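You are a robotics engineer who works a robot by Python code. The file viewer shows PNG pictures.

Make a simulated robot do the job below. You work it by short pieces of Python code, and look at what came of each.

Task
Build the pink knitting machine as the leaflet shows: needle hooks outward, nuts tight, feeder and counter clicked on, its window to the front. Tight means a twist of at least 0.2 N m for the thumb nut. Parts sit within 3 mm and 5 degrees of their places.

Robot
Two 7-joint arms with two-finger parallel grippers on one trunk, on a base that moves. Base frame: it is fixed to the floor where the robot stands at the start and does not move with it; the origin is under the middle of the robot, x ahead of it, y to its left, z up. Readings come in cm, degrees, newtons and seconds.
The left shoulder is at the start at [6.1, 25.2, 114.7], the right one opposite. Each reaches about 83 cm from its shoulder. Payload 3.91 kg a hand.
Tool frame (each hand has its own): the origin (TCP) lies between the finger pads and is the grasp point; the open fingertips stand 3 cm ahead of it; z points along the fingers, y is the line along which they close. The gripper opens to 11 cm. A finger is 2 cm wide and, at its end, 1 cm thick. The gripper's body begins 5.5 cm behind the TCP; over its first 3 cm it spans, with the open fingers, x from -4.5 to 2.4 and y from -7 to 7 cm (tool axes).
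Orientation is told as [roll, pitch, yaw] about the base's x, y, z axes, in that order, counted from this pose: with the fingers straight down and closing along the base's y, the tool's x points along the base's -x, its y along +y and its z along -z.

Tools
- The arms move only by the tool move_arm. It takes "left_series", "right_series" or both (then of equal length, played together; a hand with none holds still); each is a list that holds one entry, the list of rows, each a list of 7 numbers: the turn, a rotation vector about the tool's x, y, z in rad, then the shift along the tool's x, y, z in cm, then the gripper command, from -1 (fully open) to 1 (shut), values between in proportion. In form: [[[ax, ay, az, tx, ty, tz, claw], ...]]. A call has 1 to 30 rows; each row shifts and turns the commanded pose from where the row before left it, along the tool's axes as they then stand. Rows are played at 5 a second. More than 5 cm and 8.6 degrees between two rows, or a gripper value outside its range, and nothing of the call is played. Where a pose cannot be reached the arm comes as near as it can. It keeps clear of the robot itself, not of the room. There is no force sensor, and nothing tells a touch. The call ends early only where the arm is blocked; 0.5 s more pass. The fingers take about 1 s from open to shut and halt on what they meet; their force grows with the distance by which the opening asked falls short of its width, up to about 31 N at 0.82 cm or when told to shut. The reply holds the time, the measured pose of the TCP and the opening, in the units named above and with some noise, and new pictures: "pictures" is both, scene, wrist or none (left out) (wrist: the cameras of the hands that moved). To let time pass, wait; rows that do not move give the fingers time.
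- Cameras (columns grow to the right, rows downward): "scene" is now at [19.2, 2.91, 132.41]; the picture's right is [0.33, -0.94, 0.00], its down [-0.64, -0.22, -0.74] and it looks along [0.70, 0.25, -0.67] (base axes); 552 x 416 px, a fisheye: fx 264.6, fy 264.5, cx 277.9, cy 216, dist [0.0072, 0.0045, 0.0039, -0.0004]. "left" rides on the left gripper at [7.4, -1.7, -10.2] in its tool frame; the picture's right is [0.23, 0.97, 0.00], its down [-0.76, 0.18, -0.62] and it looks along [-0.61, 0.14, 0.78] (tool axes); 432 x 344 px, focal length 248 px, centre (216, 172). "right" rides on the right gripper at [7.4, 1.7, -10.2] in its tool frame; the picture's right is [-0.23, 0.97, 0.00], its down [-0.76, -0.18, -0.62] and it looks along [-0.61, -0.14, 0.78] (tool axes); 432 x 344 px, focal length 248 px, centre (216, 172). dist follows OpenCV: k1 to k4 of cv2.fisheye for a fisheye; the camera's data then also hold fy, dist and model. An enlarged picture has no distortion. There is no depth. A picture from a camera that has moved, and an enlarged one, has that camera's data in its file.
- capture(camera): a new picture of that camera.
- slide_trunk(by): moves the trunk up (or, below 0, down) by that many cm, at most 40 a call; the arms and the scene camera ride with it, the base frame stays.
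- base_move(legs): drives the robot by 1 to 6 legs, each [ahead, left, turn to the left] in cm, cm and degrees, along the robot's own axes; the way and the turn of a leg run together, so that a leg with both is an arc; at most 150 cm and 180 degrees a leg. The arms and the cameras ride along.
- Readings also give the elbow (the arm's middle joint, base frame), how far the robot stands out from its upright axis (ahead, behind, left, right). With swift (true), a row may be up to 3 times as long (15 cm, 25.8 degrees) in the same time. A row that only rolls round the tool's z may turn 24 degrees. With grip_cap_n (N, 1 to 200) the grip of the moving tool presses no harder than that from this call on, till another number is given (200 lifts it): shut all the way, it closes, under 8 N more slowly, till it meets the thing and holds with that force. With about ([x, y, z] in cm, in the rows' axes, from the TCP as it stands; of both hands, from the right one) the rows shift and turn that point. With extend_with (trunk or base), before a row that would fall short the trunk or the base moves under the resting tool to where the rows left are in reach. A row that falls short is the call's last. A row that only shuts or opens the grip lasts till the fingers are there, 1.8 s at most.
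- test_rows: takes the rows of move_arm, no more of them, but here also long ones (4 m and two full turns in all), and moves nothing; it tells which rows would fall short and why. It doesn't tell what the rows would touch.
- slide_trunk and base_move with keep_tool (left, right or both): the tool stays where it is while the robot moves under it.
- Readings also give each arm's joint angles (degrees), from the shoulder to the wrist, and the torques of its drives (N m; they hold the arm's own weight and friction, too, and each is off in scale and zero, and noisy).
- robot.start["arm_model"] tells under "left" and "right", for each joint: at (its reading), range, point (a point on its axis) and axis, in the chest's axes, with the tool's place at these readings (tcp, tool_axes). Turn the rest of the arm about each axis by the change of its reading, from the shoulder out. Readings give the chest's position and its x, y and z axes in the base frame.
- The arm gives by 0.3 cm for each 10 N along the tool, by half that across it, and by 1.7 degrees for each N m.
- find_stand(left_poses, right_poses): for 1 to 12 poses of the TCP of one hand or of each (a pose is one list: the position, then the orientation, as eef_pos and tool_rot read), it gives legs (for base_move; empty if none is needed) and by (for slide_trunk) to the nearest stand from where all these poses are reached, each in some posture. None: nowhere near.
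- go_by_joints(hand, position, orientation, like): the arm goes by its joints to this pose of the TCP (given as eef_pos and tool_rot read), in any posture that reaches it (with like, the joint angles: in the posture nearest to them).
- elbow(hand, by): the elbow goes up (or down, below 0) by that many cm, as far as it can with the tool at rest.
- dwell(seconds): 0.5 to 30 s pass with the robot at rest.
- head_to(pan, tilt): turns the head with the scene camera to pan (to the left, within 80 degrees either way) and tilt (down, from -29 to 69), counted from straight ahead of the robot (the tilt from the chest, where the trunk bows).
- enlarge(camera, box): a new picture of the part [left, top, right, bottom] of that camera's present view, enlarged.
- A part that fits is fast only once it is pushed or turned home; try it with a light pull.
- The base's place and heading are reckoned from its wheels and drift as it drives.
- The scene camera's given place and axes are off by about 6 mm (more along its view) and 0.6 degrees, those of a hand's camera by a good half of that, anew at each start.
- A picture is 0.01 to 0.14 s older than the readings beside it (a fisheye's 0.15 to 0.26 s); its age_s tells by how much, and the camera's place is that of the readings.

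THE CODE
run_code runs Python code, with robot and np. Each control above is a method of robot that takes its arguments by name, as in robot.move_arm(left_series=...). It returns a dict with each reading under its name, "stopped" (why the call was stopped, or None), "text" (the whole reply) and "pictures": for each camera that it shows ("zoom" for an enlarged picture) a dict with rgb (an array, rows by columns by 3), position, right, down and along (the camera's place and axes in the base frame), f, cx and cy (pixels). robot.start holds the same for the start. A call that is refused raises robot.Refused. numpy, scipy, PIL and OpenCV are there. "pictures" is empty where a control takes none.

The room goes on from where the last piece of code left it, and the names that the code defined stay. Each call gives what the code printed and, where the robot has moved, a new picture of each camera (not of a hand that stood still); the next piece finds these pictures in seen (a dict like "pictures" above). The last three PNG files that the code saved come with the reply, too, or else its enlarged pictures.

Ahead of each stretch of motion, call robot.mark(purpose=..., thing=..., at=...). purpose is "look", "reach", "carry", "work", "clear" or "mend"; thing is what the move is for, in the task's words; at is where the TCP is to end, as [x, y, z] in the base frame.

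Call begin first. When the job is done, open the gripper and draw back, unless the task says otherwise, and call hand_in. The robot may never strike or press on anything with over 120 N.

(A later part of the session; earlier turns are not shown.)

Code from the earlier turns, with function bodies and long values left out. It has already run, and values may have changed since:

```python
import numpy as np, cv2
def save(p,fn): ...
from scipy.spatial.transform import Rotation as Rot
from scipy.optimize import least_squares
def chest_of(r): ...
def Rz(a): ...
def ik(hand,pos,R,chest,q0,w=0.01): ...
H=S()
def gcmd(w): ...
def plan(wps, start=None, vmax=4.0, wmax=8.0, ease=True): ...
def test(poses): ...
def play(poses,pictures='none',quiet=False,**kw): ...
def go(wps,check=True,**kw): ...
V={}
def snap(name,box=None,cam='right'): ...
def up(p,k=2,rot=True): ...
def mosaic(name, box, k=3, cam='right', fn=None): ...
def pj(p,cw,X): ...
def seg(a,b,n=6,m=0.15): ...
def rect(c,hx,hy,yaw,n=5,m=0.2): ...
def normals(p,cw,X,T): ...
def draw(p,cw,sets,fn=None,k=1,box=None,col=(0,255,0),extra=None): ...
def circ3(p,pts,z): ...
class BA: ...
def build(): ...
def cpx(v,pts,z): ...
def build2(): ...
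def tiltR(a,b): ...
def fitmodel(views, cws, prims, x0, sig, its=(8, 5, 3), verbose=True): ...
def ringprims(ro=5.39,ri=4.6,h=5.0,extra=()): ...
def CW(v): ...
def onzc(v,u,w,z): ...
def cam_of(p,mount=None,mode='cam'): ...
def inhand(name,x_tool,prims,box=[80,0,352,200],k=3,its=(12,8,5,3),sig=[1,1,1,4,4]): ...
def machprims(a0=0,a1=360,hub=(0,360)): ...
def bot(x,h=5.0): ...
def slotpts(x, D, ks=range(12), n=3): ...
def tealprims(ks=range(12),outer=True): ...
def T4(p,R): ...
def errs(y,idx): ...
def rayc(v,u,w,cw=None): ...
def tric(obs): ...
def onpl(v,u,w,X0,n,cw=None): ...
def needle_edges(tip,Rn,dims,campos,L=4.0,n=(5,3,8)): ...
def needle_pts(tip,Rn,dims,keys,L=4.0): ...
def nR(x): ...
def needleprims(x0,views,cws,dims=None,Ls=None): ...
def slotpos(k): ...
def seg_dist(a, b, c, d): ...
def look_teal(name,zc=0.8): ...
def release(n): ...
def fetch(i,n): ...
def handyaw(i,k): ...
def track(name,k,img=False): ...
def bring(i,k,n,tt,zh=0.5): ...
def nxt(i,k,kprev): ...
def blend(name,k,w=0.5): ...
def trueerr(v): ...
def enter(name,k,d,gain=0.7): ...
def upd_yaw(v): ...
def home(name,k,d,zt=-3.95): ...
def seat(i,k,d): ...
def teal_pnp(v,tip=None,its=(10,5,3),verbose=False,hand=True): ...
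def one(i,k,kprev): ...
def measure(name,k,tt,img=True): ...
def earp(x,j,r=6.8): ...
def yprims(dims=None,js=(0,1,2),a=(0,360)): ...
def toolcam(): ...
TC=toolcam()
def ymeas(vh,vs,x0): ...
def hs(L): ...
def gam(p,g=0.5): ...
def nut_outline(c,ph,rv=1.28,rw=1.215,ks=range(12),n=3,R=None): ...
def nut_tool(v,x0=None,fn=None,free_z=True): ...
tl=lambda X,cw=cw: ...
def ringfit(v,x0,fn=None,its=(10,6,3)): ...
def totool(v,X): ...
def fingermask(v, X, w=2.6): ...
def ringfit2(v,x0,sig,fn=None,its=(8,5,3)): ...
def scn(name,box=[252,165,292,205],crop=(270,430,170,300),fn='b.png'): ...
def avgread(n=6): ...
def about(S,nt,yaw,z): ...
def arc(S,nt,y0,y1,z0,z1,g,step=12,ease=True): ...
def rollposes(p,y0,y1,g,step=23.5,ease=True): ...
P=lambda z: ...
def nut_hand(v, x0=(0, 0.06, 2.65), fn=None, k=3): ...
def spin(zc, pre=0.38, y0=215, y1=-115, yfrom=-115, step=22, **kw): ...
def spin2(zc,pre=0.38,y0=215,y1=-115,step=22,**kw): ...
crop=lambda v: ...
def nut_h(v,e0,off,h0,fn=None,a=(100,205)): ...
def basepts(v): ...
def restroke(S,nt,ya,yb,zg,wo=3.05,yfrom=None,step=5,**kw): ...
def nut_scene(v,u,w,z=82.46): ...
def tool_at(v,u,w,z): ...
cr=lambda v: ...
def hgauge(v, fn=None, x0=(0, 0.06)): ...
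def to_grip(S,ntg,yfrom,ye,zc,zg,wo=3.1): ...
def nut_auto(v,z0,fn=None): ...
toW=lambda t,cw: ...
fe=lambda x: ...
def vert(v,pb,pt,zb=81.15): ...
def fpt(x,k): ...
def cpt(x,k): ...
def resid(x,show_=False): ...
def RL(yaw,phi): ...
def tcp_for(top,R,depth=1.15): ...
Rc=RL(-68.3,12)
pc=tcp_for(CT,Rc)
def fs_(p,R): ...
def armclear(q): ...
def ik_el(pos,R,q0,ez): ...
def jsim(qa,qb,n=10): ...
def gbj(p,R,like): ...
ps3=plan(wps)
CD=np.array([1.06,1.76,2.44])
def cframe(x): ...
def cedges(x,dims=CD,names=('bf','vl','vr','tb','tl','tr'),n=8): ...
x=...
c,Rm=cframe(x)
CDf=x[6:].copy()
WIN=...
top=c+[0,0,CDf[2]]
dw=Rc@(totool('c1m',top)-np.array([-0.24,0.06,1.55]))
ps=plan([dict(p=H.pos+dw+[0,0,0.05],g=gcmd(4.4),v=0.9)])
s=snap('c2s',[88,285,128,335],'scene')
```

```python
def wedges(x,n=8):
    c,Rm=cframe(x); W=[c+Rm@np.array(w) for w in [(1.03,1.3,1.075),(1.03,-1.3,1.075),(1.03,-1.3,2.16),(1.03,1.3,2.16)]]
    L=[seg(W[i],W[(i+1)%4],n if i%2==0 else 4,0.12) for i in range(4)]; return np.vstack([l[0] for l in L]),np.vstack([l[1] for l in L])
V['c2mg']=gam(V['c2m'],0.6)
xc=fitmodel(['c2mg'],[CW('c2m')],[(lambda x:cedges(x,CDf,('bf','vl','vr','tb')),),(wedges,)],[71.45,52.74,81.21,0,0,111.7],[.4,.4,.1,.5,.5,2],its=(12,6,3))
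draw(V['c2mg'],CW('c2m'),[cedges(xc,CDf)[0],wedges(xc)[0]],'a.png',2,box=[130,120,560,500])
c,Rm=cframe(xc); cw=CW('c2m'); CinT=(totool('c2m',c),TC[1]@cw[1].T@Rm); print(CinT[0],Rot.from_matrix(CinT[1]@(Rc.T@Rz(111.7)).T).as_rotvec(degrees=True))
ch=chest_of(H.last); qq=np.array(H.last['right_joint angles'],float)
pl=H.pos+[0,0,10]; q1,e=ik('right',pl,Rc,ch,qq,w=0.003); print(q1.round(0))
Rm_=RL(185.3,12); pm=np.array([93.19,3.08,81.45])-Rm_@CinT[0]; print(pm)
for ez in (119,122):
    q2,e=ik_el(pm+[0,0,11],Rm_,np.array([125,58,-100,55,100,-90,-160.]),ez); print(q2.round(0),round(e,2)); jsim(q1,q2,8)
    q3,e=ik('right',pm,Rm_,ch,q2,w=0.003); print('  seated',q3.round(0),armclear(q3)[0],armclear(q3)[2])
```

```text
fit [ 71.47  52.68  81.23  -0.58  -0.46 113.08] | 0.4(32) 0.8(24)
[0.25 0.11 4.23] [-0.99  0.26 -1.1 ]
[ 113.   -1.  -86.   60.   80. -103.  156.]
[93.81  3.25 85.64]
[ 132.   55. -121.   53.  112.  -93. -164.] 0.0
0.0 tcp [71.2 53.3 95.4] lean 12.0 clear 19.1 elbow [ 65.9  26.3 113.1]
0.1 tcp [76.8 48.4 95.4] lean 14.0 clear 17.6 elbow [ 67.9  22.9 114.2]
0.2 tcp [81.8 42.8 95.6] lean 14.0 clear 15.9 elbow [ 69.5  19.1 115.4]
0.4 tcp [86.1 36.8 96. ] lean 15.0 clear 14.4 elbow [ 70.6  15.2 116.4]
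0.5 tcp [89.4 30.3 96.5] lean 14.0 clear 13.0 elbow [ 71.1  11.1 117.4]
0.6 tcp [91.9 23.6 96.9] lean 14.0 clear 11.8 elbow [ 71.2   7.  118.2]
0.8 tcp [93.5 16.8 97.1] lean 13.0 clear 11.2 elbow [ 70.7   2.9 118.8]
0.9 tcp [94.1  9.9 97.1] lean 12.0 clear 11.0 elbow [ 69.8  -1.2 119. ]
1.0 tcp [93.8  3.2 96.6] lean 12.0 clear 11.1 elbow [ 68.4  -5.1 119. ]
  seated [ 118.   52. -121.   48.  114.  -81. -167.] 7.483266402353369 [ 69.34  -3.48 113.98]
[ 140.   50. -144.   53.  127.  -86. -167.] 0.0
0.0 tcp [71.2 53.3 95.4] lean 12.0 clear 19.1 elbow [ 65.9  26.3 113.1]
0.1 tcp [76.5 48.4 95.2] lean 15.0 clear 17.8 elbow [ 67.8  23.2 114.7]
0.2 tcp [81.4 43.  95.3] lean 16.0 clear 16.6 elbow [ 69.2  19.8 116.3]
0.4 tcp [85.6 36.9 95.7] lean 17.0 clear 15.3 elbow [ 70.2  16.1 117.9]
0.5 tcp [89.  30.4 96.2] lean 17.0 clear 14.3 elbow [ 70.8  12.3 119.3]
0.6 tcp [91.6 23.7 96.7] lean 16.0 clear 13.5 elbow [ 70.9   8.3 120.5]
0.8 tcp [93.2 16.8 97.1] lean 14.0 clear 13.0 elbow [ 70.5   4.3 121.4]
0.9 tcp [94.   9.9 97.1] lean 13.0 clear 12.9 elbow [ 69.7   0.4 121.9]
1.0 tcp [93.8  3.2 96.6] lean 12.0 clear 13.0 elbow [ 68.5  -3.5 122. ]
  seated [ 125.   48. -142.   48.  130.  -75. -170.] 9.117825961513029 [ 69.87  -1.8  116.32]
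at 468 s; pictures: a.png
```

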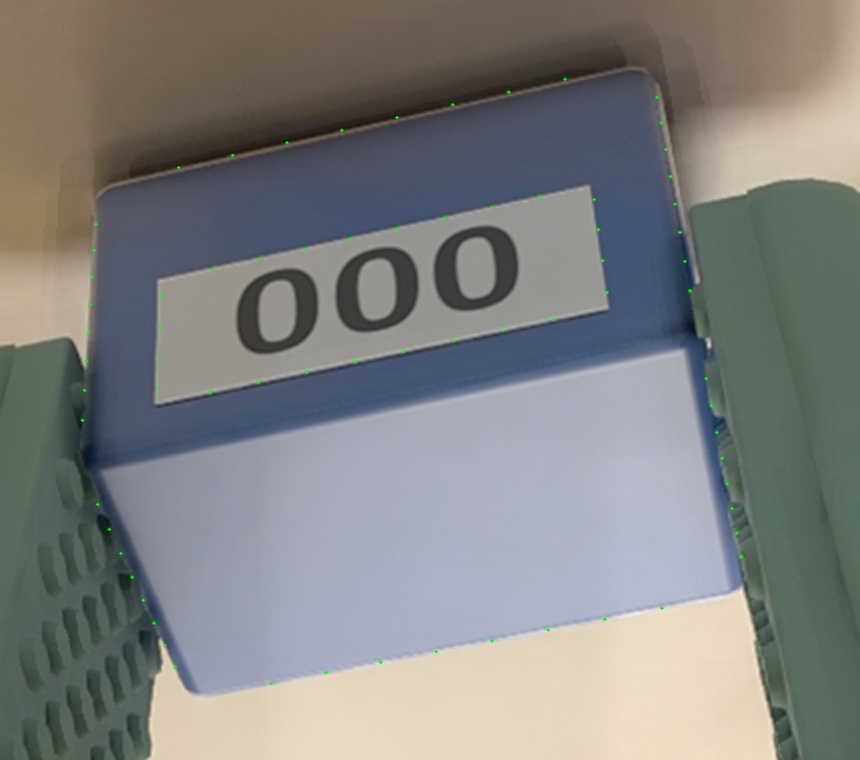

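```python
robot.mark(purpose='carry',thing='counter',at=[float(a) for a in pm])
r=go([dict(p=H.pos+[0,0,10],v=2.5)],quiet=True)
q2,e=ik_el(pm+[-0.15,0,10.5],Rm_,np.array([125,58,-100,55,100,-90,-160.]),119.3)
r=gbj(pm+[-0.15,0,10.5],Rm_,q2); print(q2.round(0))
ch=chest_of(r); print(armclear(np.array(r['right_joint angles']))[0])
m=mosaic('p1m',[140,10,300,170],4)
print(test(plan([dict(p=pm,v=2)])))
```

```text
t 476.6 pos [93.73  3.23 96.17] rot [-0.2, -11.8, -174.8] grip 3.47 | err [ 0.07 -0.02  0.03] [ 0.21 -0.18 -0.14]
   q [130.1, 56.1, -117.4, 54.2, 109.2, -93.4, -162.5] elbow [68.56, -5.65, 118.08] tq [16.29, -3.47, 6.78, -2.63, -0.01, -0.26, 0.05] 
[ 133.   55. -125.   54.  114.  -91. -164.]
10.563070982566355
every row is in reach
at 477 s; pictures: scene, right, p1m.png
```

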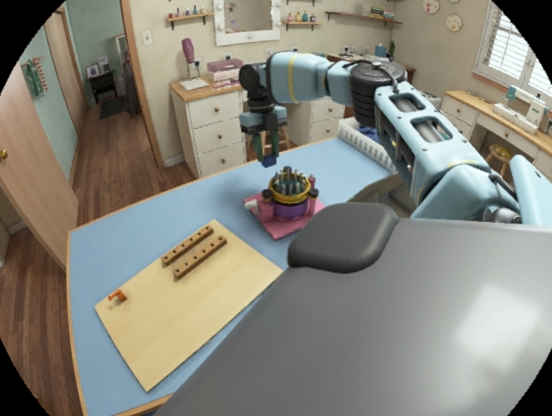

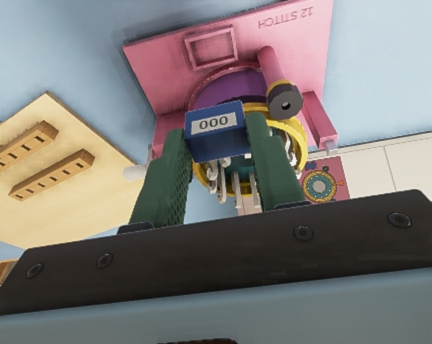

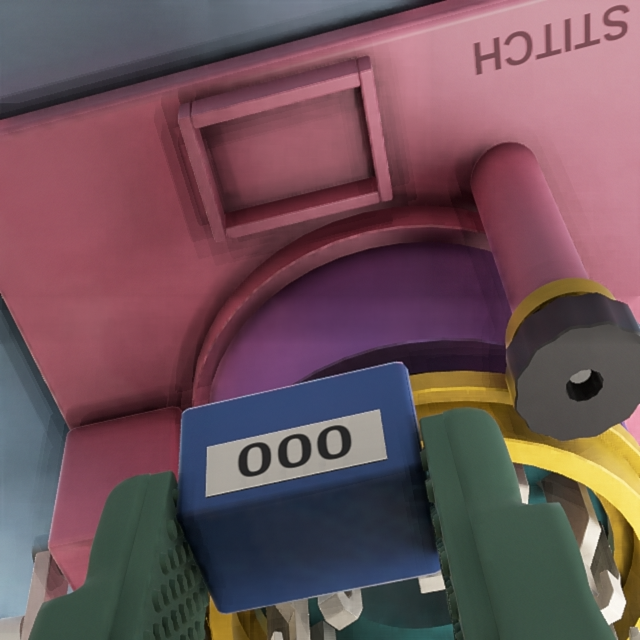

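```python
z=snap('p1z',[176,18,248,75]); V['p1zg']=gam(z,0.7); save(up(V['p1zg'],2.5,False),'a.png')
```

```text
at 477 s; pictures: a.png
```

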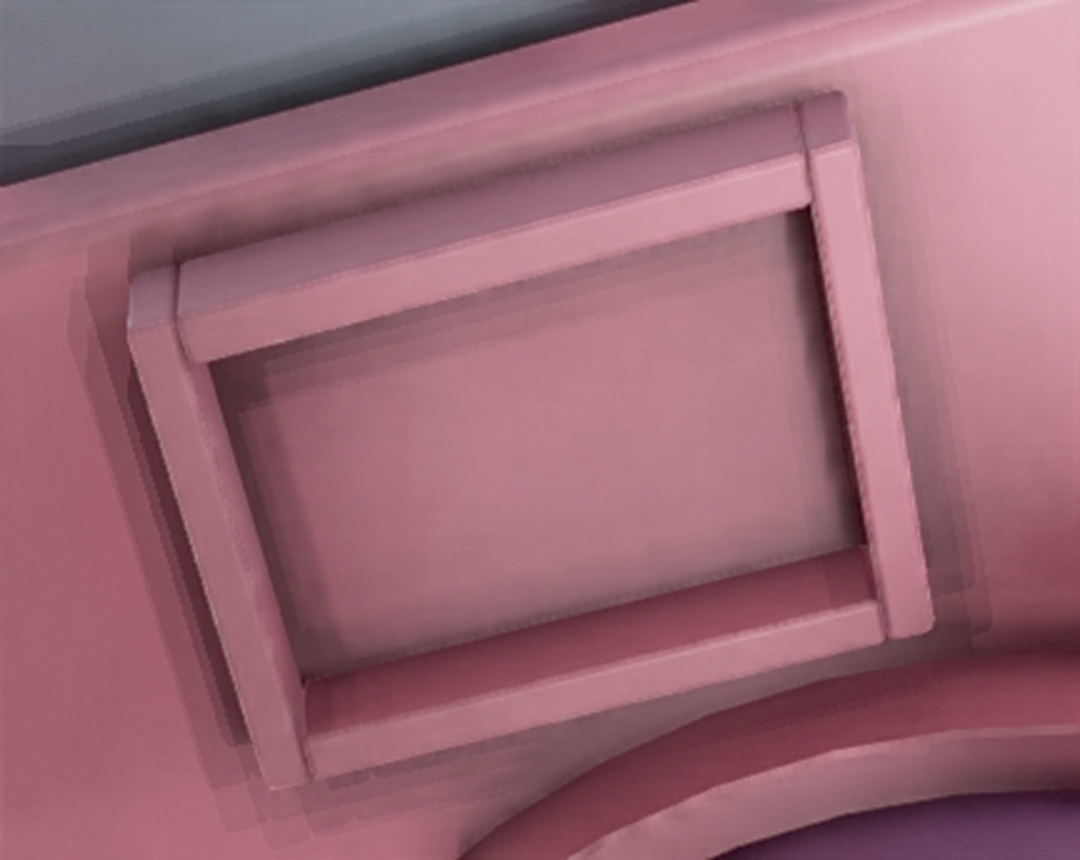

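```python
def ppt(x,k):
    cx,cy,zr,yaw,ou,ov,iu,iv,dp=x[:9]; t,su,sv=k
    u,v=(ou,ov) if t[0]=='o' else (iu,iv)
    return np.array([cx,cy,zr])+Rz(yaw)@np.array([su*u,sv*v,-dp if t[1]=='b' else 0])
PO={'p1z':[(k,(u/2.5,w/2.5)) for k,(u,w) in [(('ot',1,1),(127,334)),(('ot',1,-1),(859,140)),(('ot',-1,-1),(935,631)),(('ot',-1,1),(271,792)),(('it',1,1),(191,366)),(('it',1,-1),(815,204)),(('it',-1,-1),(880,600)),(('it',-1,1),(304,742)),(('ob',1,1),(131,276)),(('ob',1,-1),(846,90)),(('ib',-1,1),(305,683)),(('ib',-1,-1),(868,545))]],
 'C4m':[(('ot',1,1),(913,99)),(('ot',1,-1),(812,251)),(('ot',-1,1),(820,24))],
 'B1m':[]}
def res(x):
    r=[]
    for v in ('p1z','C4m'):
        cw=CW(v); 
        if v=='C4m': cw=(cw[0]+x[9:12],cw[1])
        r+=[(pj(V[v],cw,ppt(x,k))[0]-uv)/(1 if v=='p1z' else 2) for k,uv in PO[v]]
    return np.r_[np.ravel(r),x[9:12]/0.1]
PK=least_squares(res,[93.2,3.1,82.15,5.3,1.42,2.08,1.12,1.8,0.7,0,0,0]).x; print(PK.round(3),np.abs(res(PK)).max())
cw=CW('p1m'); cb=toW(CinT[0],cw); print('counter bottom',cb)
```

```text
[93.2   3.01 82.27  5.24  1.43  2.13  1.16  1.83  0.76 -0.01 -0.03  0.06] 1.916000342722242
counter bottom [93.13  3.06 91.98]
at 477 s; pictures: none, as the robot has not moved
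```

```python
r=go([dict(p=H.pos+[0.06,-0.04,-6.5],v=2.0),dict(p=H.pos+[0.06,-0.04,-8.7],v=0.8)])
ch=chest_of(r); print('arm clear',armclear(np.array(r['right_joint angles']))[0])
m=mosaic('p2m',[160,60,280,156],6)
s=snap('p2s',[250,165,300,215],'scene'); save(up(gam(s,0.7),1.5,False),'b.png')
```

```text
t 478.6 pos [93.72  3.14 87.48] rot [0.0, -12.0, -174.7] grip 3.47 | err [-0.   -0.07  0.04] [-0.  0. -0.]
   q [117.8, 54.0, -116.0, 50.3, 110.3, -84.0, -165.1] elbow [69.04, -4.19, 114.2] tq [16.88, 0.15, 6.11, -2.72, -0.03, -0.17, -0.04] 
arm clear 7.89523585043844
at 479 s; pictures: scene, right, p2m.png, b.png
```

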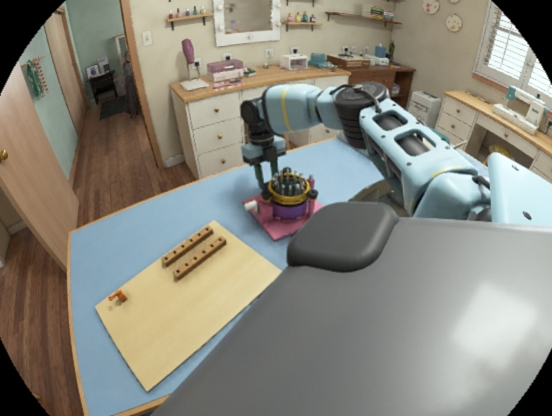

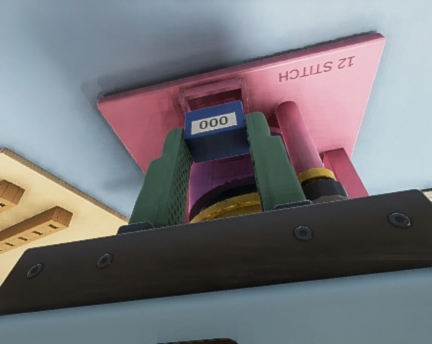

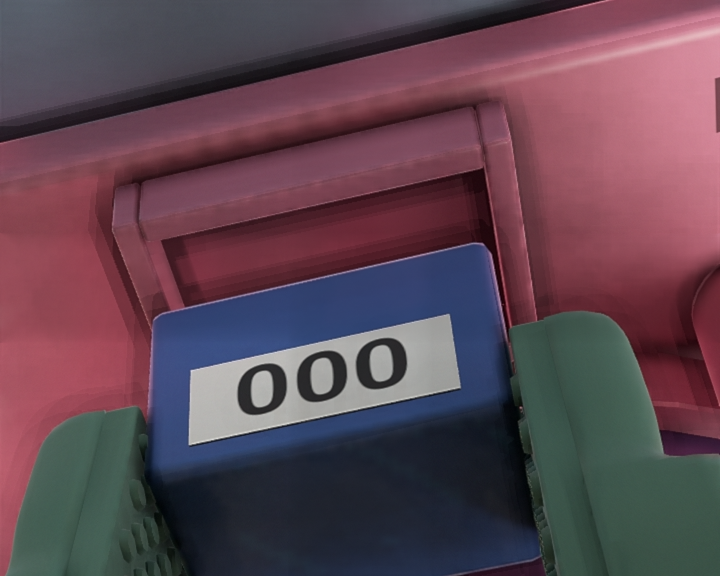

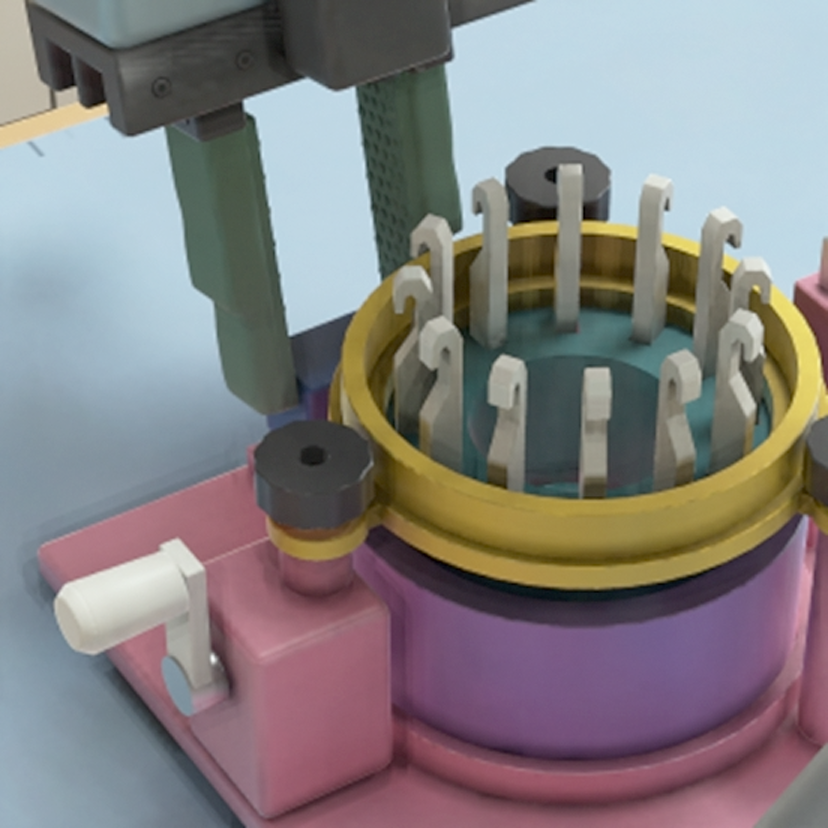

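```python
def pedges(x,names):
    X=np.r_[x[:4],PK[4:9]]; L=[]
    for a,b,t0,t1,n in names:
        A,B_=ppt(X,a),ppt(X,b); L.append(seg(A+(B_-A)*t0,A+(B_-A)*t1,n,0.0))
    return np.vstack([l[0] for l in L]),np.vstack([l[1] for l in L])
pn=[(('ob',1,1),('ob',1,-1),0.1,0.9,10),(('it',1,1),('it',1,-1),0.1,0.9,10),(('ot',1,1),('ot',-1,1),0.05,0.4,5),(('ot',1,-1),('ot',-1,-1),0.05,0.6,6),(('it',1,-1),('it',-1,-1),0.05,0.3,4),(('ob',1,1),('ot',1,1),0.2,0.8,3),(('ob',1,-1),('ot',1,-1),0.2,0.8,3)]
def pocket_rel(v,fn=None,names=pn,zsig=0.1):
    g=v+'g'; V[g]=gam(V[v],0.6); cw=CW(v)
    xp=fitmodel([g],[cw],[(lambda x:pedges(x,names),)],PK[:4],[.3,.3,zsig,1.5],its=(12,6,3))
    c0_=toW(CinT[0],cw)
    xc=fitmodel([g],[cw],[(lambda x:cedges(x,CDf,('bf','vl','vr')),),(wedges,)],[*c0_,0,0,5.3],[.3,.3,.05,.4,.4,.5],its=(8,5,3))
    if fn: draw(V[g],cw,[pedges(xp,names)[0],cedges(xc,CDf,('bf','vl','vr'))[0],wedges(xc)[0]],fn,1.5)
    print('pocket-counter',(xp[:3]-xc[:3]).round(3),'yaw',round(xp[3]-xc[5],2),'prior counter',c0_); return xp,xc
xp,xc=pocket_rel('p2m','a.png')
```

```text
fit [93.23  2.95 82.31  5.26] | 0.4(41)
fit [93.17  2.98 83.29 -0.35 -0.01  6.03] | 0.3(24) 1.1(24)
pocket-counter [ 0.05 -0.03 -0.98] yaw -0.77 prior counter [93.12  2.96 83.24]
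at 479 s; pictures: a.png
```

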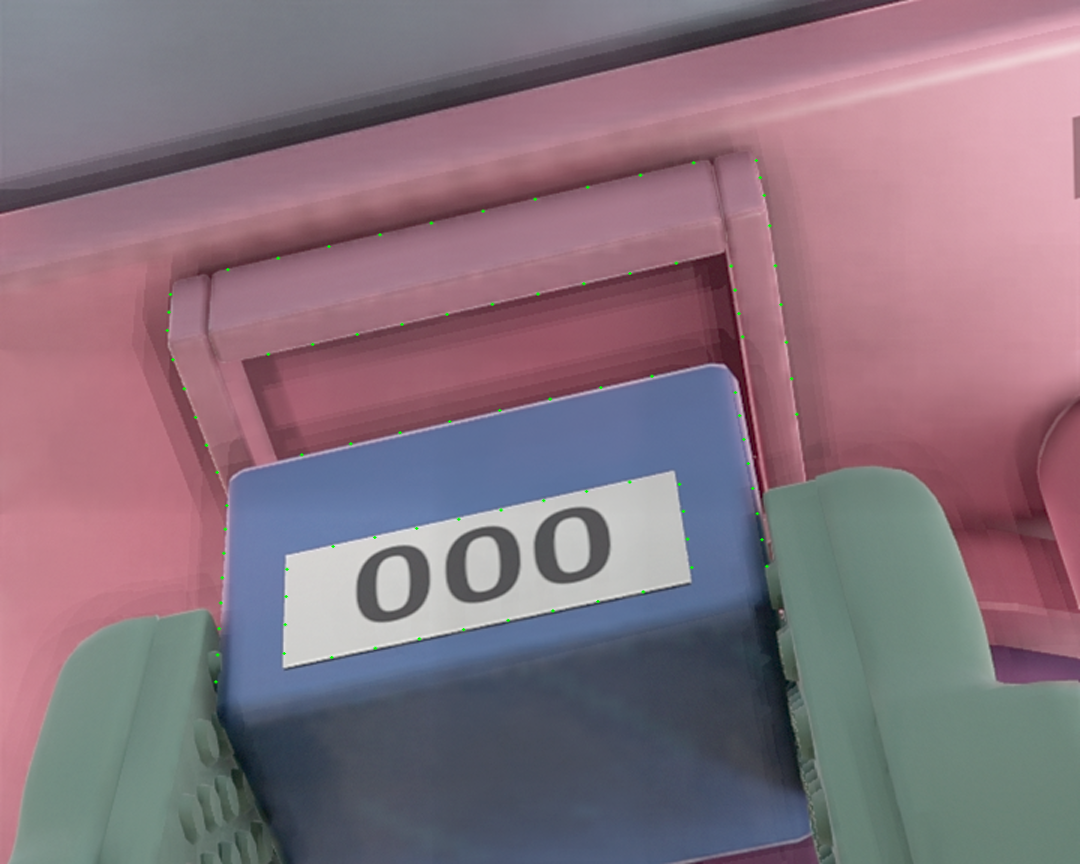

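```python
r=go([dict(p=H.pos+[0.06,-0.02,-0.8],R=RL(184.6,12),v=0.3)])
m=mosaic('p3m',[160,60,280,156],6,fn='b.png')
pn2=[(('ob',1,1),('ob',1,-1),0.1,0.9,10),(('it',1,1),('it',1,-1),0.1,0.9,10),(('ot',1,1),('ot',-1,1),0.03,0.2,4),(('ot',1,-1),('ot',-1,-1),0.03,0.45,6),(('ob',1,1),('ot',1,1),0.2,0.8,3),(('ob',1,-1),('ot',1,-1),0.2,0.8,3)]
xp,xc=pocket_rel('p3m','a.png',pn2)
```

```text
t 479.7 pos [93.83  3.06 86.56] rot [0.0, -12.1, -175.1] grip 3.47 | err [ 0.05 -0.13 -0.08] [-0.01  0.1   0.3 ]
   q [116.6, 53.5, -115.7, 49.1, 110.6, -83.4, -165.2] elbow [69.2, -3.9, 114.14] tq [16.96, -0.68, 5.84, -2.46, -0.11, -0.12, 0.01] 
fit [93.31  2.98 82.29  5.36] | 0.4(36)
fit [93.26  2.91 82.49 -0.37  0.09  5.64] | 0.3(24) 1.1(24)
pocket-counter [ 0.05  0.06 -0.2 ] yaw -0.28 prior counter [93.2   2.9  82.41]
at 480 s; pictures: scene, right, b.png, a.png
```

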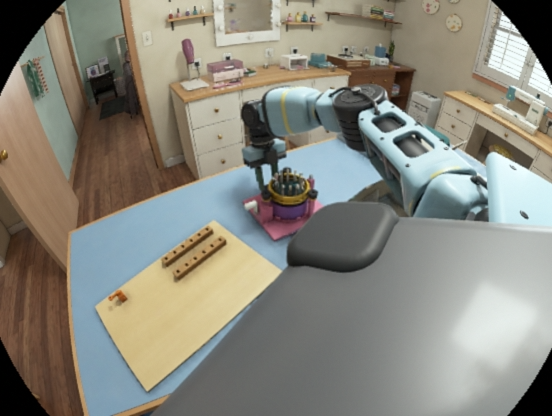

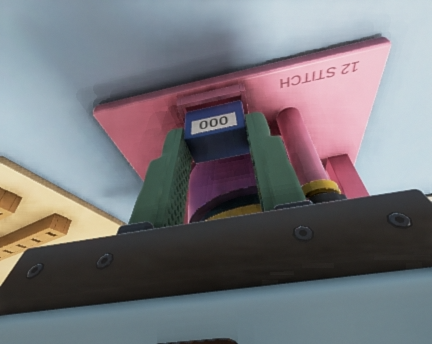

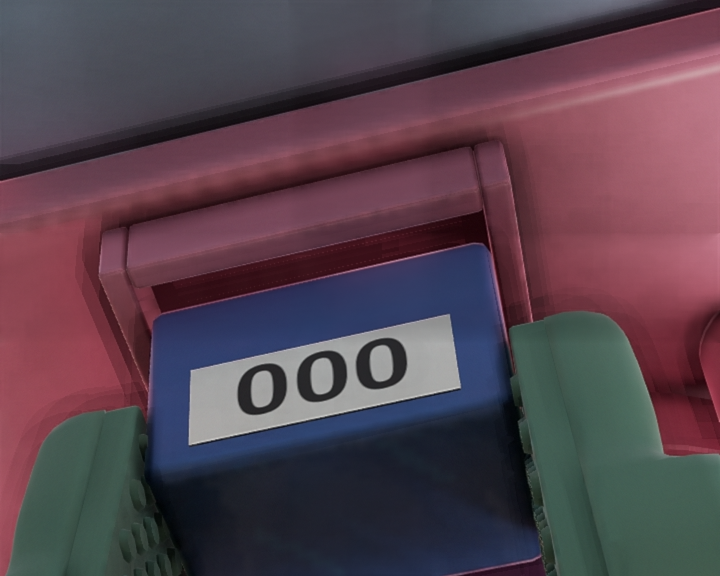

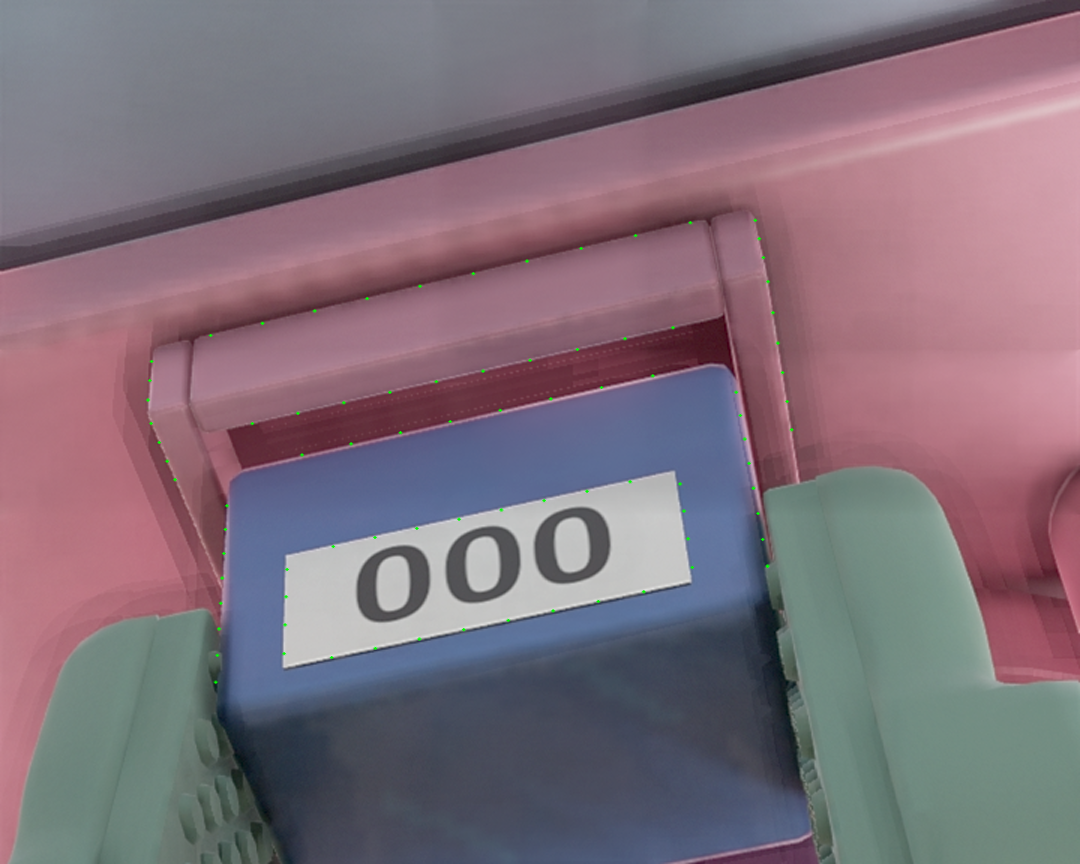

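```python
r=go([dict(p=H.pos+[0.05,0.06,-0.06],t=1),dict(p=H.pos+[0.05,0.06,-0.55],v=0.13)])
m=mosaic('p4m',[160,60,280,156],6,fn='b.png')
pn3=[(('ob',1,1),('ob',1,-1),0.1,0.9,10),(('ot',1,1),('ot',-1,1),0.03,0.2,4),(('ot',1,-1),('ot',-1,-1),0.03,0.35,6),(('ob',1,1),('ot',1,1),0.2,0.8,3),(('ob',1,-1),('ot',1,-1),0.2,0.8,3)]
def pocket_rel2(v,fn=None):
    g=v+'g'; V[g]=gam(V[v],0.6); cw=CW(v)
    xp=fitmodel([g],[cw],[(lambda x:pedges(x,pn3),)],[93.28,2.98,82.29,5.3],[.3,.3,.2,1.5],its=(12,6,3))
    c0_=toW(CinT[0],cw)
    xc=fitmodel([g],[cw],[(lambda x:cedges(x,CDf,('vl','vr')),),(wedges,)],[*(c0_+[0.06,0,0.07]),-0.3,0,5.6],[.3,.3,.2,.4,.4,.5],its=(8,5,3))
    if fn: draw(V[g],cw,[pedges(xp,pn3)[0],cedges(xc,CDf,('vl','vr'))[0],wedges(xc)[0]],fn,1.5)
    print('pocket-counter',(xp[:3]-xc[:3]).round(3),'yaw',round(xp[3]-xc[5],2),'prior counter',c0_); return xp,xc
xp,xc=pocket_rel2('p4m','a.png')
```

```text
t 481.3 pos [93.86  3.03 85.92] rot [0.0, -12.1, -175.1] grip 3.47 | err [ 0.03 -0.22 -0.17] [-0.01  0.1   0.3 ]
   q [115.6, 53.0, -115.4, 48.3, 110.6, -82.9, -165.6] elbow [69.27, -3.69, 113.54] tq [16.52, -0.61, 5.76, -2.58, 0.22, -0.11, -0.07] 
fit [93.38  2.89 82.46  5.31] | 0.1(23)
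fit [93.41  2.87 81.91 -0.59 -0.2   5.75] | 1.3(15) 0.1(20)
pocket-counter [-0.04  0.03  0.55] yaw -0.44 prior counter [93.25  2.88 81.73]
at 481 s; pictures: scene, right, b.png, a.png
```

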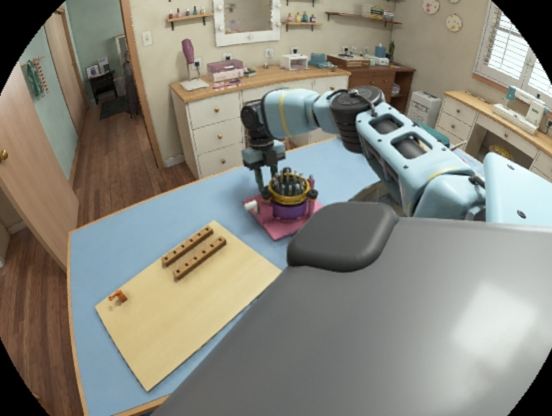

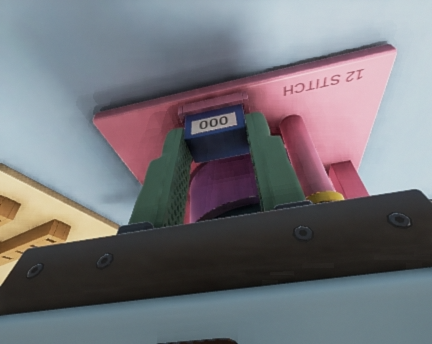

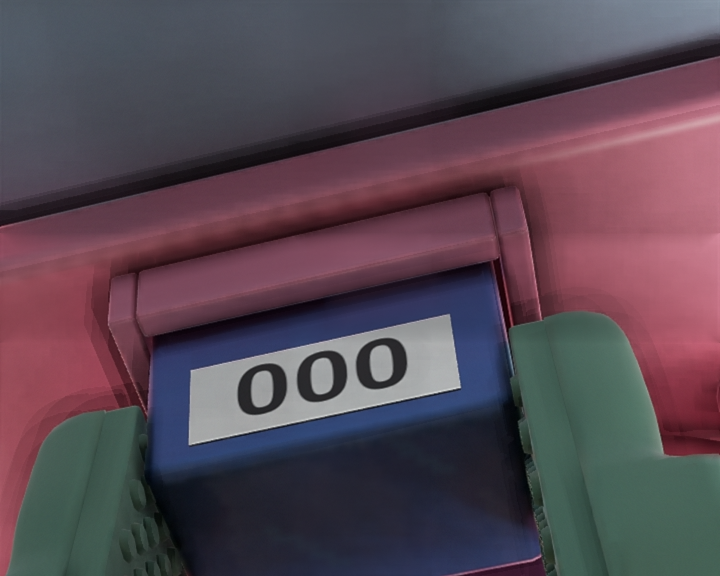

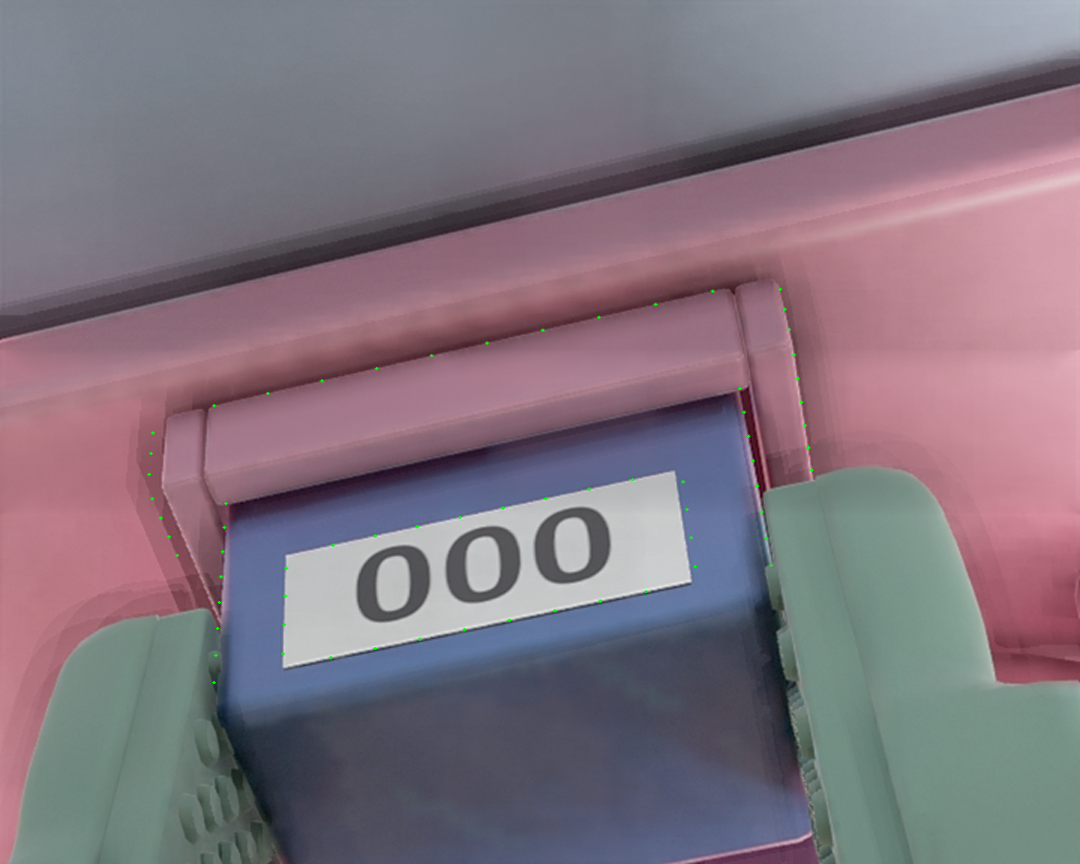

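```python
robot.mark(purpose='work',thing='counter',at=[93.85,3.1,85.55])
zin=H.pos[2]
r=go([dict(p=H.pos+[0,-0.02,-0.95],v=0.2)])
m=mosaic('p5m',[160,60,280,156],6,fn='b.png')
print(armclear(np.array(r['right_joint angles']))[0])
```

```text
t 482.8 pos [93.93  3.1  85.9 ] rot [-0.1, -12.1, -175.1] grip 3.47 | err [ 0.1  -0.13  0.76] [0.09 0.11 0.28]
   q [114.8, 52.4, -114.9, 46.8, 110.9, -83.0, -166.4] elbow [69.18, -3.49, 113.41] tq [10.84, -2.19, 3.73, -1.16, 0.26, 0.78, -0.01] 
7.093129531451248
at 483 s; pictures: scene, b.png
```

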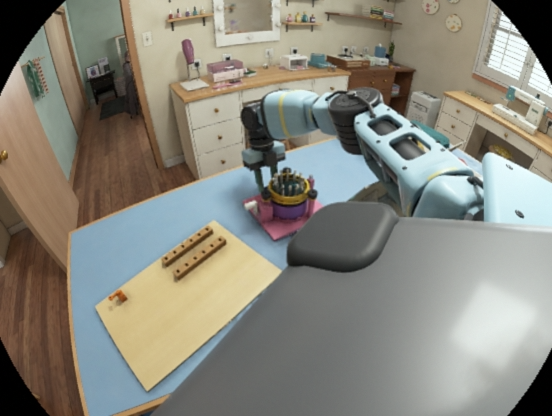

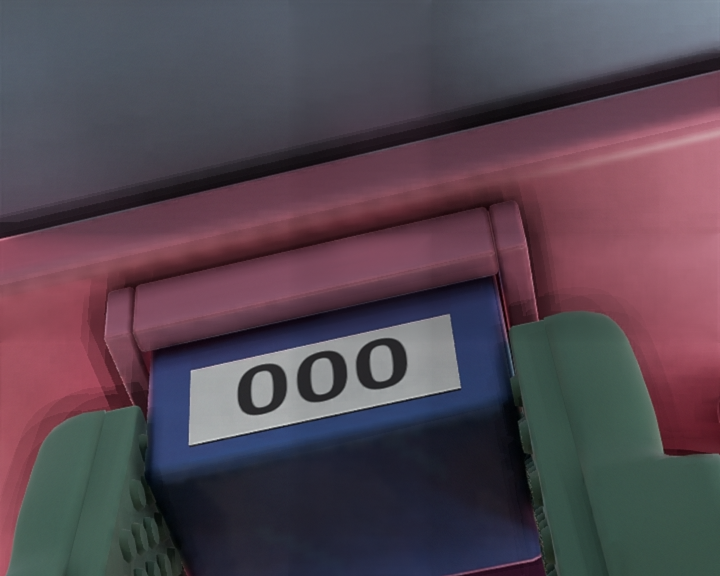

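```python
zpush=H.pos[2]
r=go([dict(p=[H.pos[0]+0.03,H.pos[1],86.35],v=0.3)])
m=mosaic('p6m',[160,60,280,156],6,fn='b.png')
```

```text
t 484.4 pos [93.75  3.26 86.34] rot [0.1, -12.0, -175.3] grip 3.47 | err [-0.11  0.03 -0.01] [-0.1  -0.01  0.12]
   q [115.8, 53.2, -114.8, 48.7, 109.9, -83.4, -165.1] elbow [69.26, -3.94, 113.42] tq [17.62, -1.76, 6.83, -2.3, 0.56, -0.17, -0.1]
at 484 s; pictures: scene, right, b.png
```

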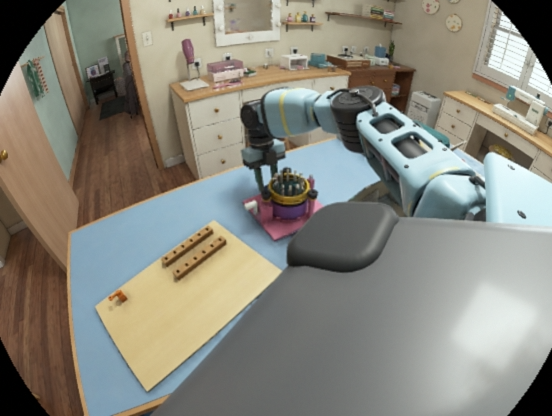

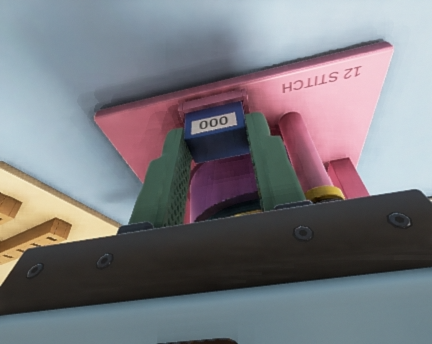

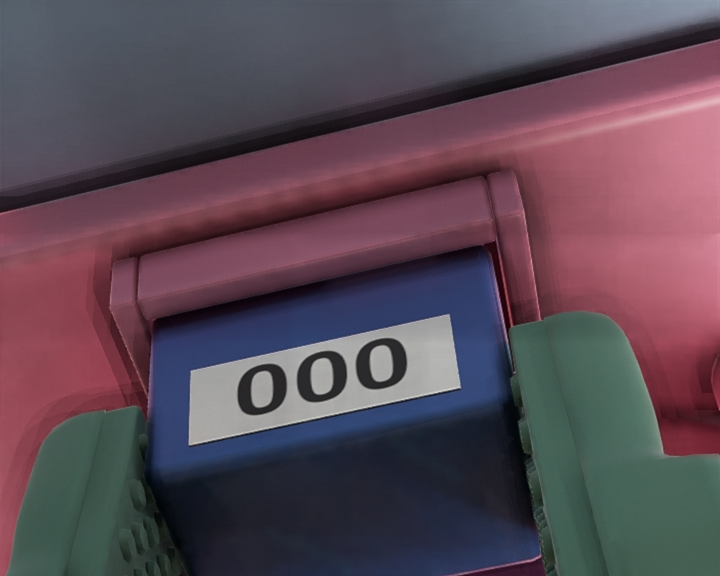

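```python
robot.mark(purpose='work',thing='counter',at=[93.85,3.1,85.6])
r=go([dict(p=[93.83,3.2,85.8],v=0.16),dict(p=[93.80,3.2,84.45],v=0.3)])
m=mosaic('p7m',[160,60,280,156],6,fn='b.png')
print(armclear(np.array(r['right_joint angles']))[0])
```

```text
t 486.4 pos [93.89  3.11 85.84] rot [-0.1, -12.0, -175.3] grip 3.47 | err [ 0.09 -0.09  1.39] [0.1  0.01 0.08]
   q [114.1, 52.1, -113.8, 46.0, 110.3, -83.4, -166.5] elbow [69.41, -3.16, 113.12] tq [5.6, -2.38, 2.04, 0.27, 0.54, 1.73, -0.01] 
6.93225844771102
at 486 s; pictures: scene, right, b.png
```

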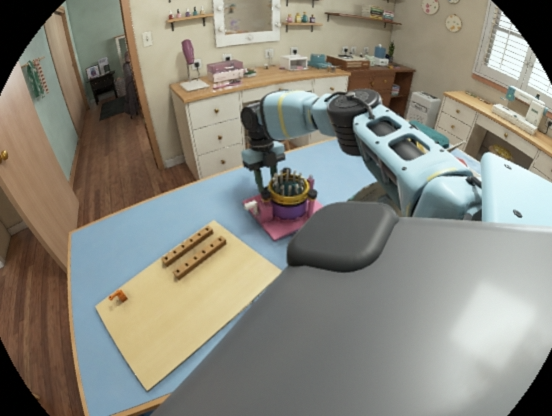

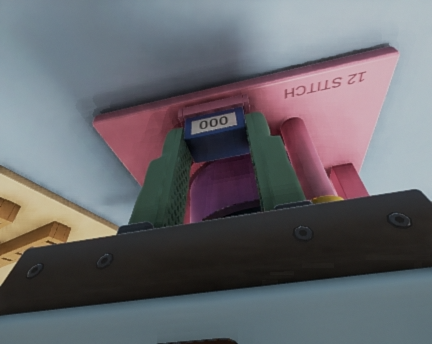

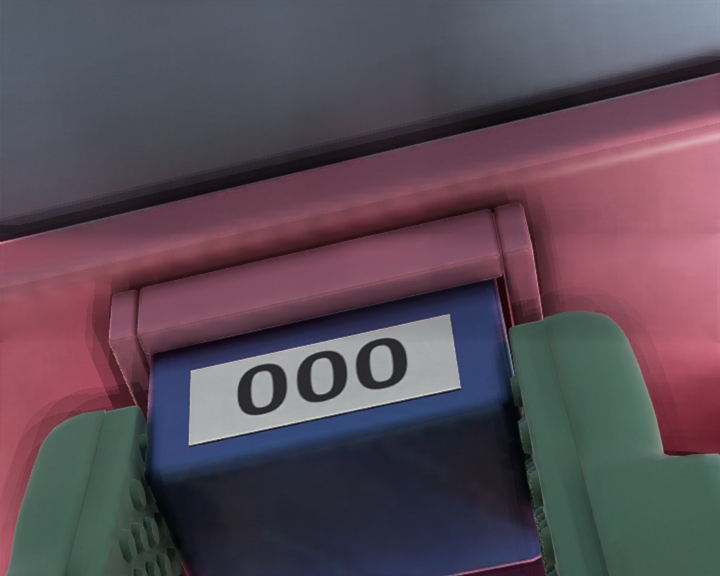

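```python
s=snap('p7s',[250,165,300,215],'scene'); save(hs([up(gam(V['p2s'],0.7),1.5,False),up(gam(s,0.7),1.5,False)]),'a.png')
def match(va,vb,box,guess=(0,0),rad=25):
    A=np.asarray(V[va]['rgb']).astype(np.float32); Bm=np.asarray(V[vb]['rgb']).astype(np.float32); x0,y0,x1,y1=box
    X0=max(0,int(x0+guess[0]-rad));Y0=max(0,int(y0+guess[1]-rad))
    Rr=cv2.matchTemplate(Bm[Y0:int(y1+guess[1]+rad),X0:int(x1+guess[0]+rad)],A[y0:y1,x0:x1],cv2.TM_CCOEFF_NORMED); j,i=np.unravel_index(Rr.argmax(),Rr.shape)
    di=0.5*(Rr[j,i-1]-Rr[j,i+1])/(Rr[j,i-1]-2*Rr[j,i]+Rr[j,i+1]); dj=0.5*(Rr[j-1,i]-Rr[j+1,i])/(Rr[j-1,i]-2*Rr[j,i]+Rr[j+1,i])
    return np.array([X0+i+di-x0,Y0+j+dj-y0]),float(Rr.max())
mf,q_=match('p2s','p7s',[105,120,200,225],(5,35)); mm,q2_=match('p2s','p7s',[30,350,150,480]); mm2,q3_=match('p2s','p7s',[280,330,480,420]); print(mf,q_,mm,q2_,mm2,q3_)
# Jacobians: finger in scene view, rim in hand view
Xf=np.array([93.9,5.6,87.5]); cws=CW('p2s'); Js=np.array([(pj(V['p2s'],cws,Xf+e*0.1)[0]-pj(V['p2s'],cws,Xf)[0])/0.1 for e in np.eye(3)]).T
def corners(v):
    return None
hb={'p2m':np.array([[112,229],[511,140]]),'p7m':np.array([[109,335],[531,245]])}
print(Js)
save(hs([up(gam(V['p2m'],0.6),1.3,False),up(gam(V['p7m'],0.6),1.3,False)]),'b.png')
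```

```text
[-2.76 33.88] 0.9779313206672668 [-1.79  0.49] 0.9936765432357788 [-3.3   0.25] 0.9962619543075562
[[-11.54 -25.59  -1.27]
 [-14.92   7.58 -22.83]]
at 486 s; pictures: a.png, b.png
```

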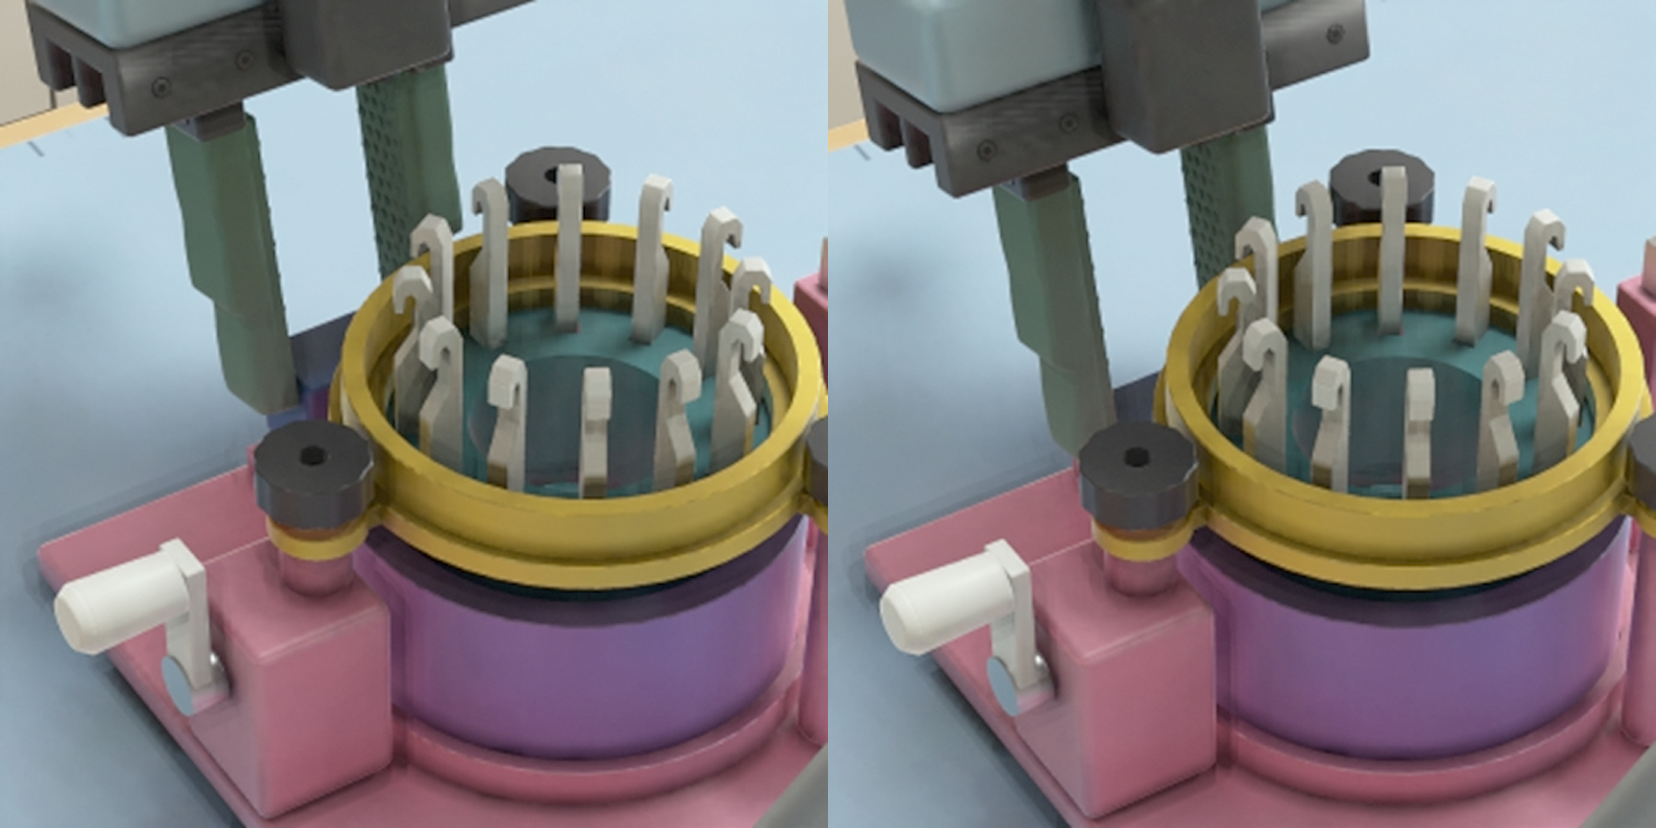

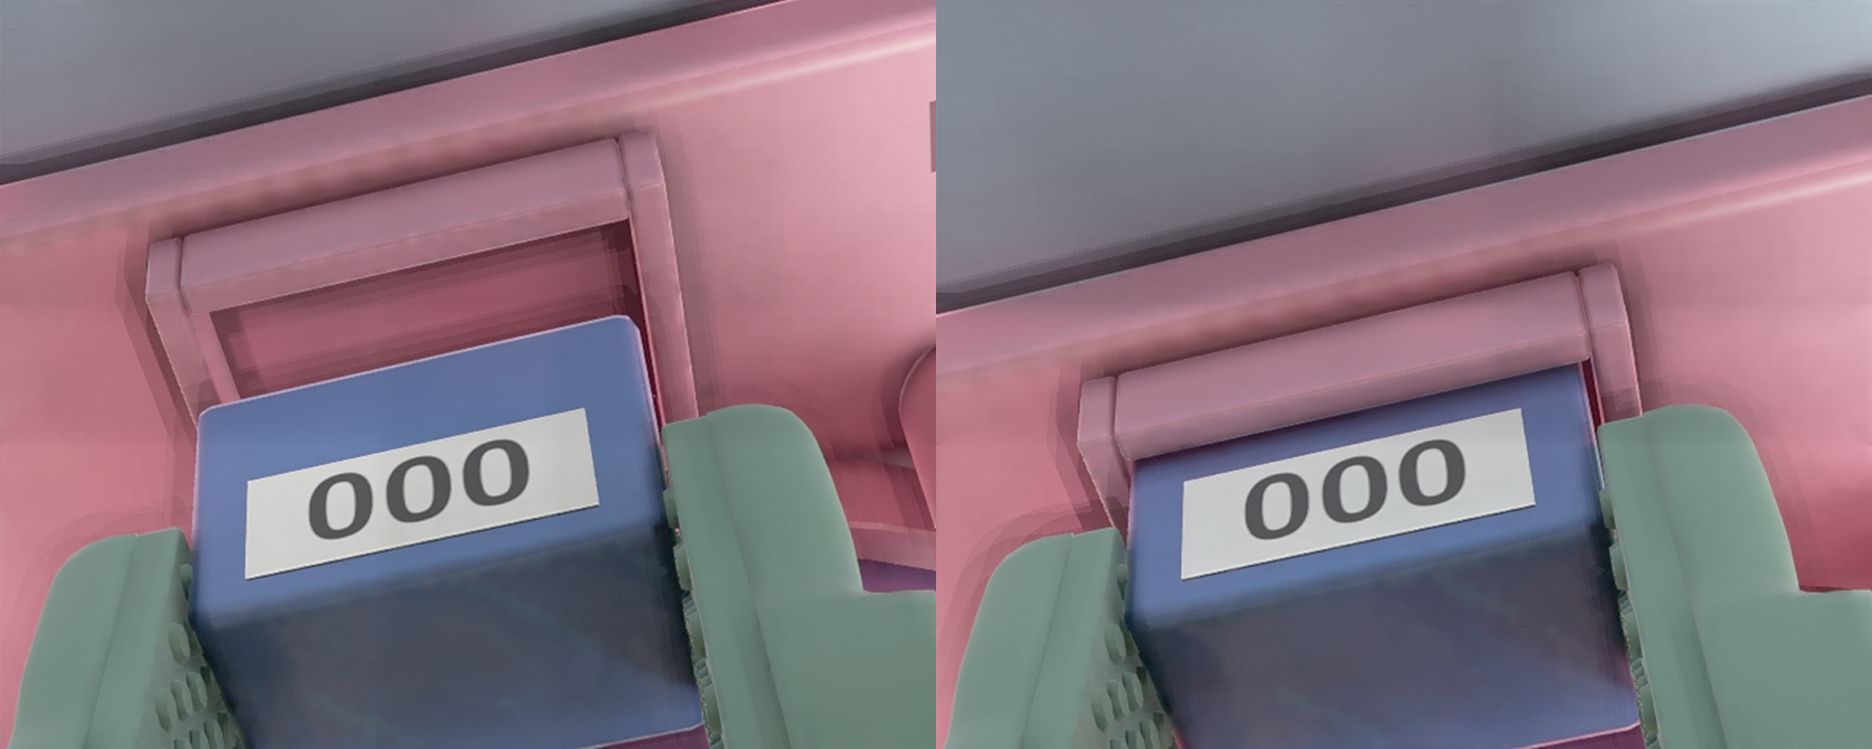

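```python
r=go([dict(p=[93.72,3.22,83.65],v=0.27)])
m=mosaic('p8m',[160,60,280,156],6,fn='b.png')
print(armclear(np.array(r['right_joint angles']))[0])
```

```text
t 487.5 pos [93.99  3.26 85.17] rot [0.2, -11.8, -175.4] grip 3.49 | err [0.27 0.04 1.52] [-0.18 -0.22  0.04]
   q [115.1, 51.7, -117.2, 46.2, 112.4, -81.7, -166.7] elbow [69.54, -2.93, 112.98] tq [3.39, -3.49, 1.76, 2.07, 1.13, 1.63, 0.01] 
7.111085642647369
at 488 s; pictures: scene, right, b.png
```

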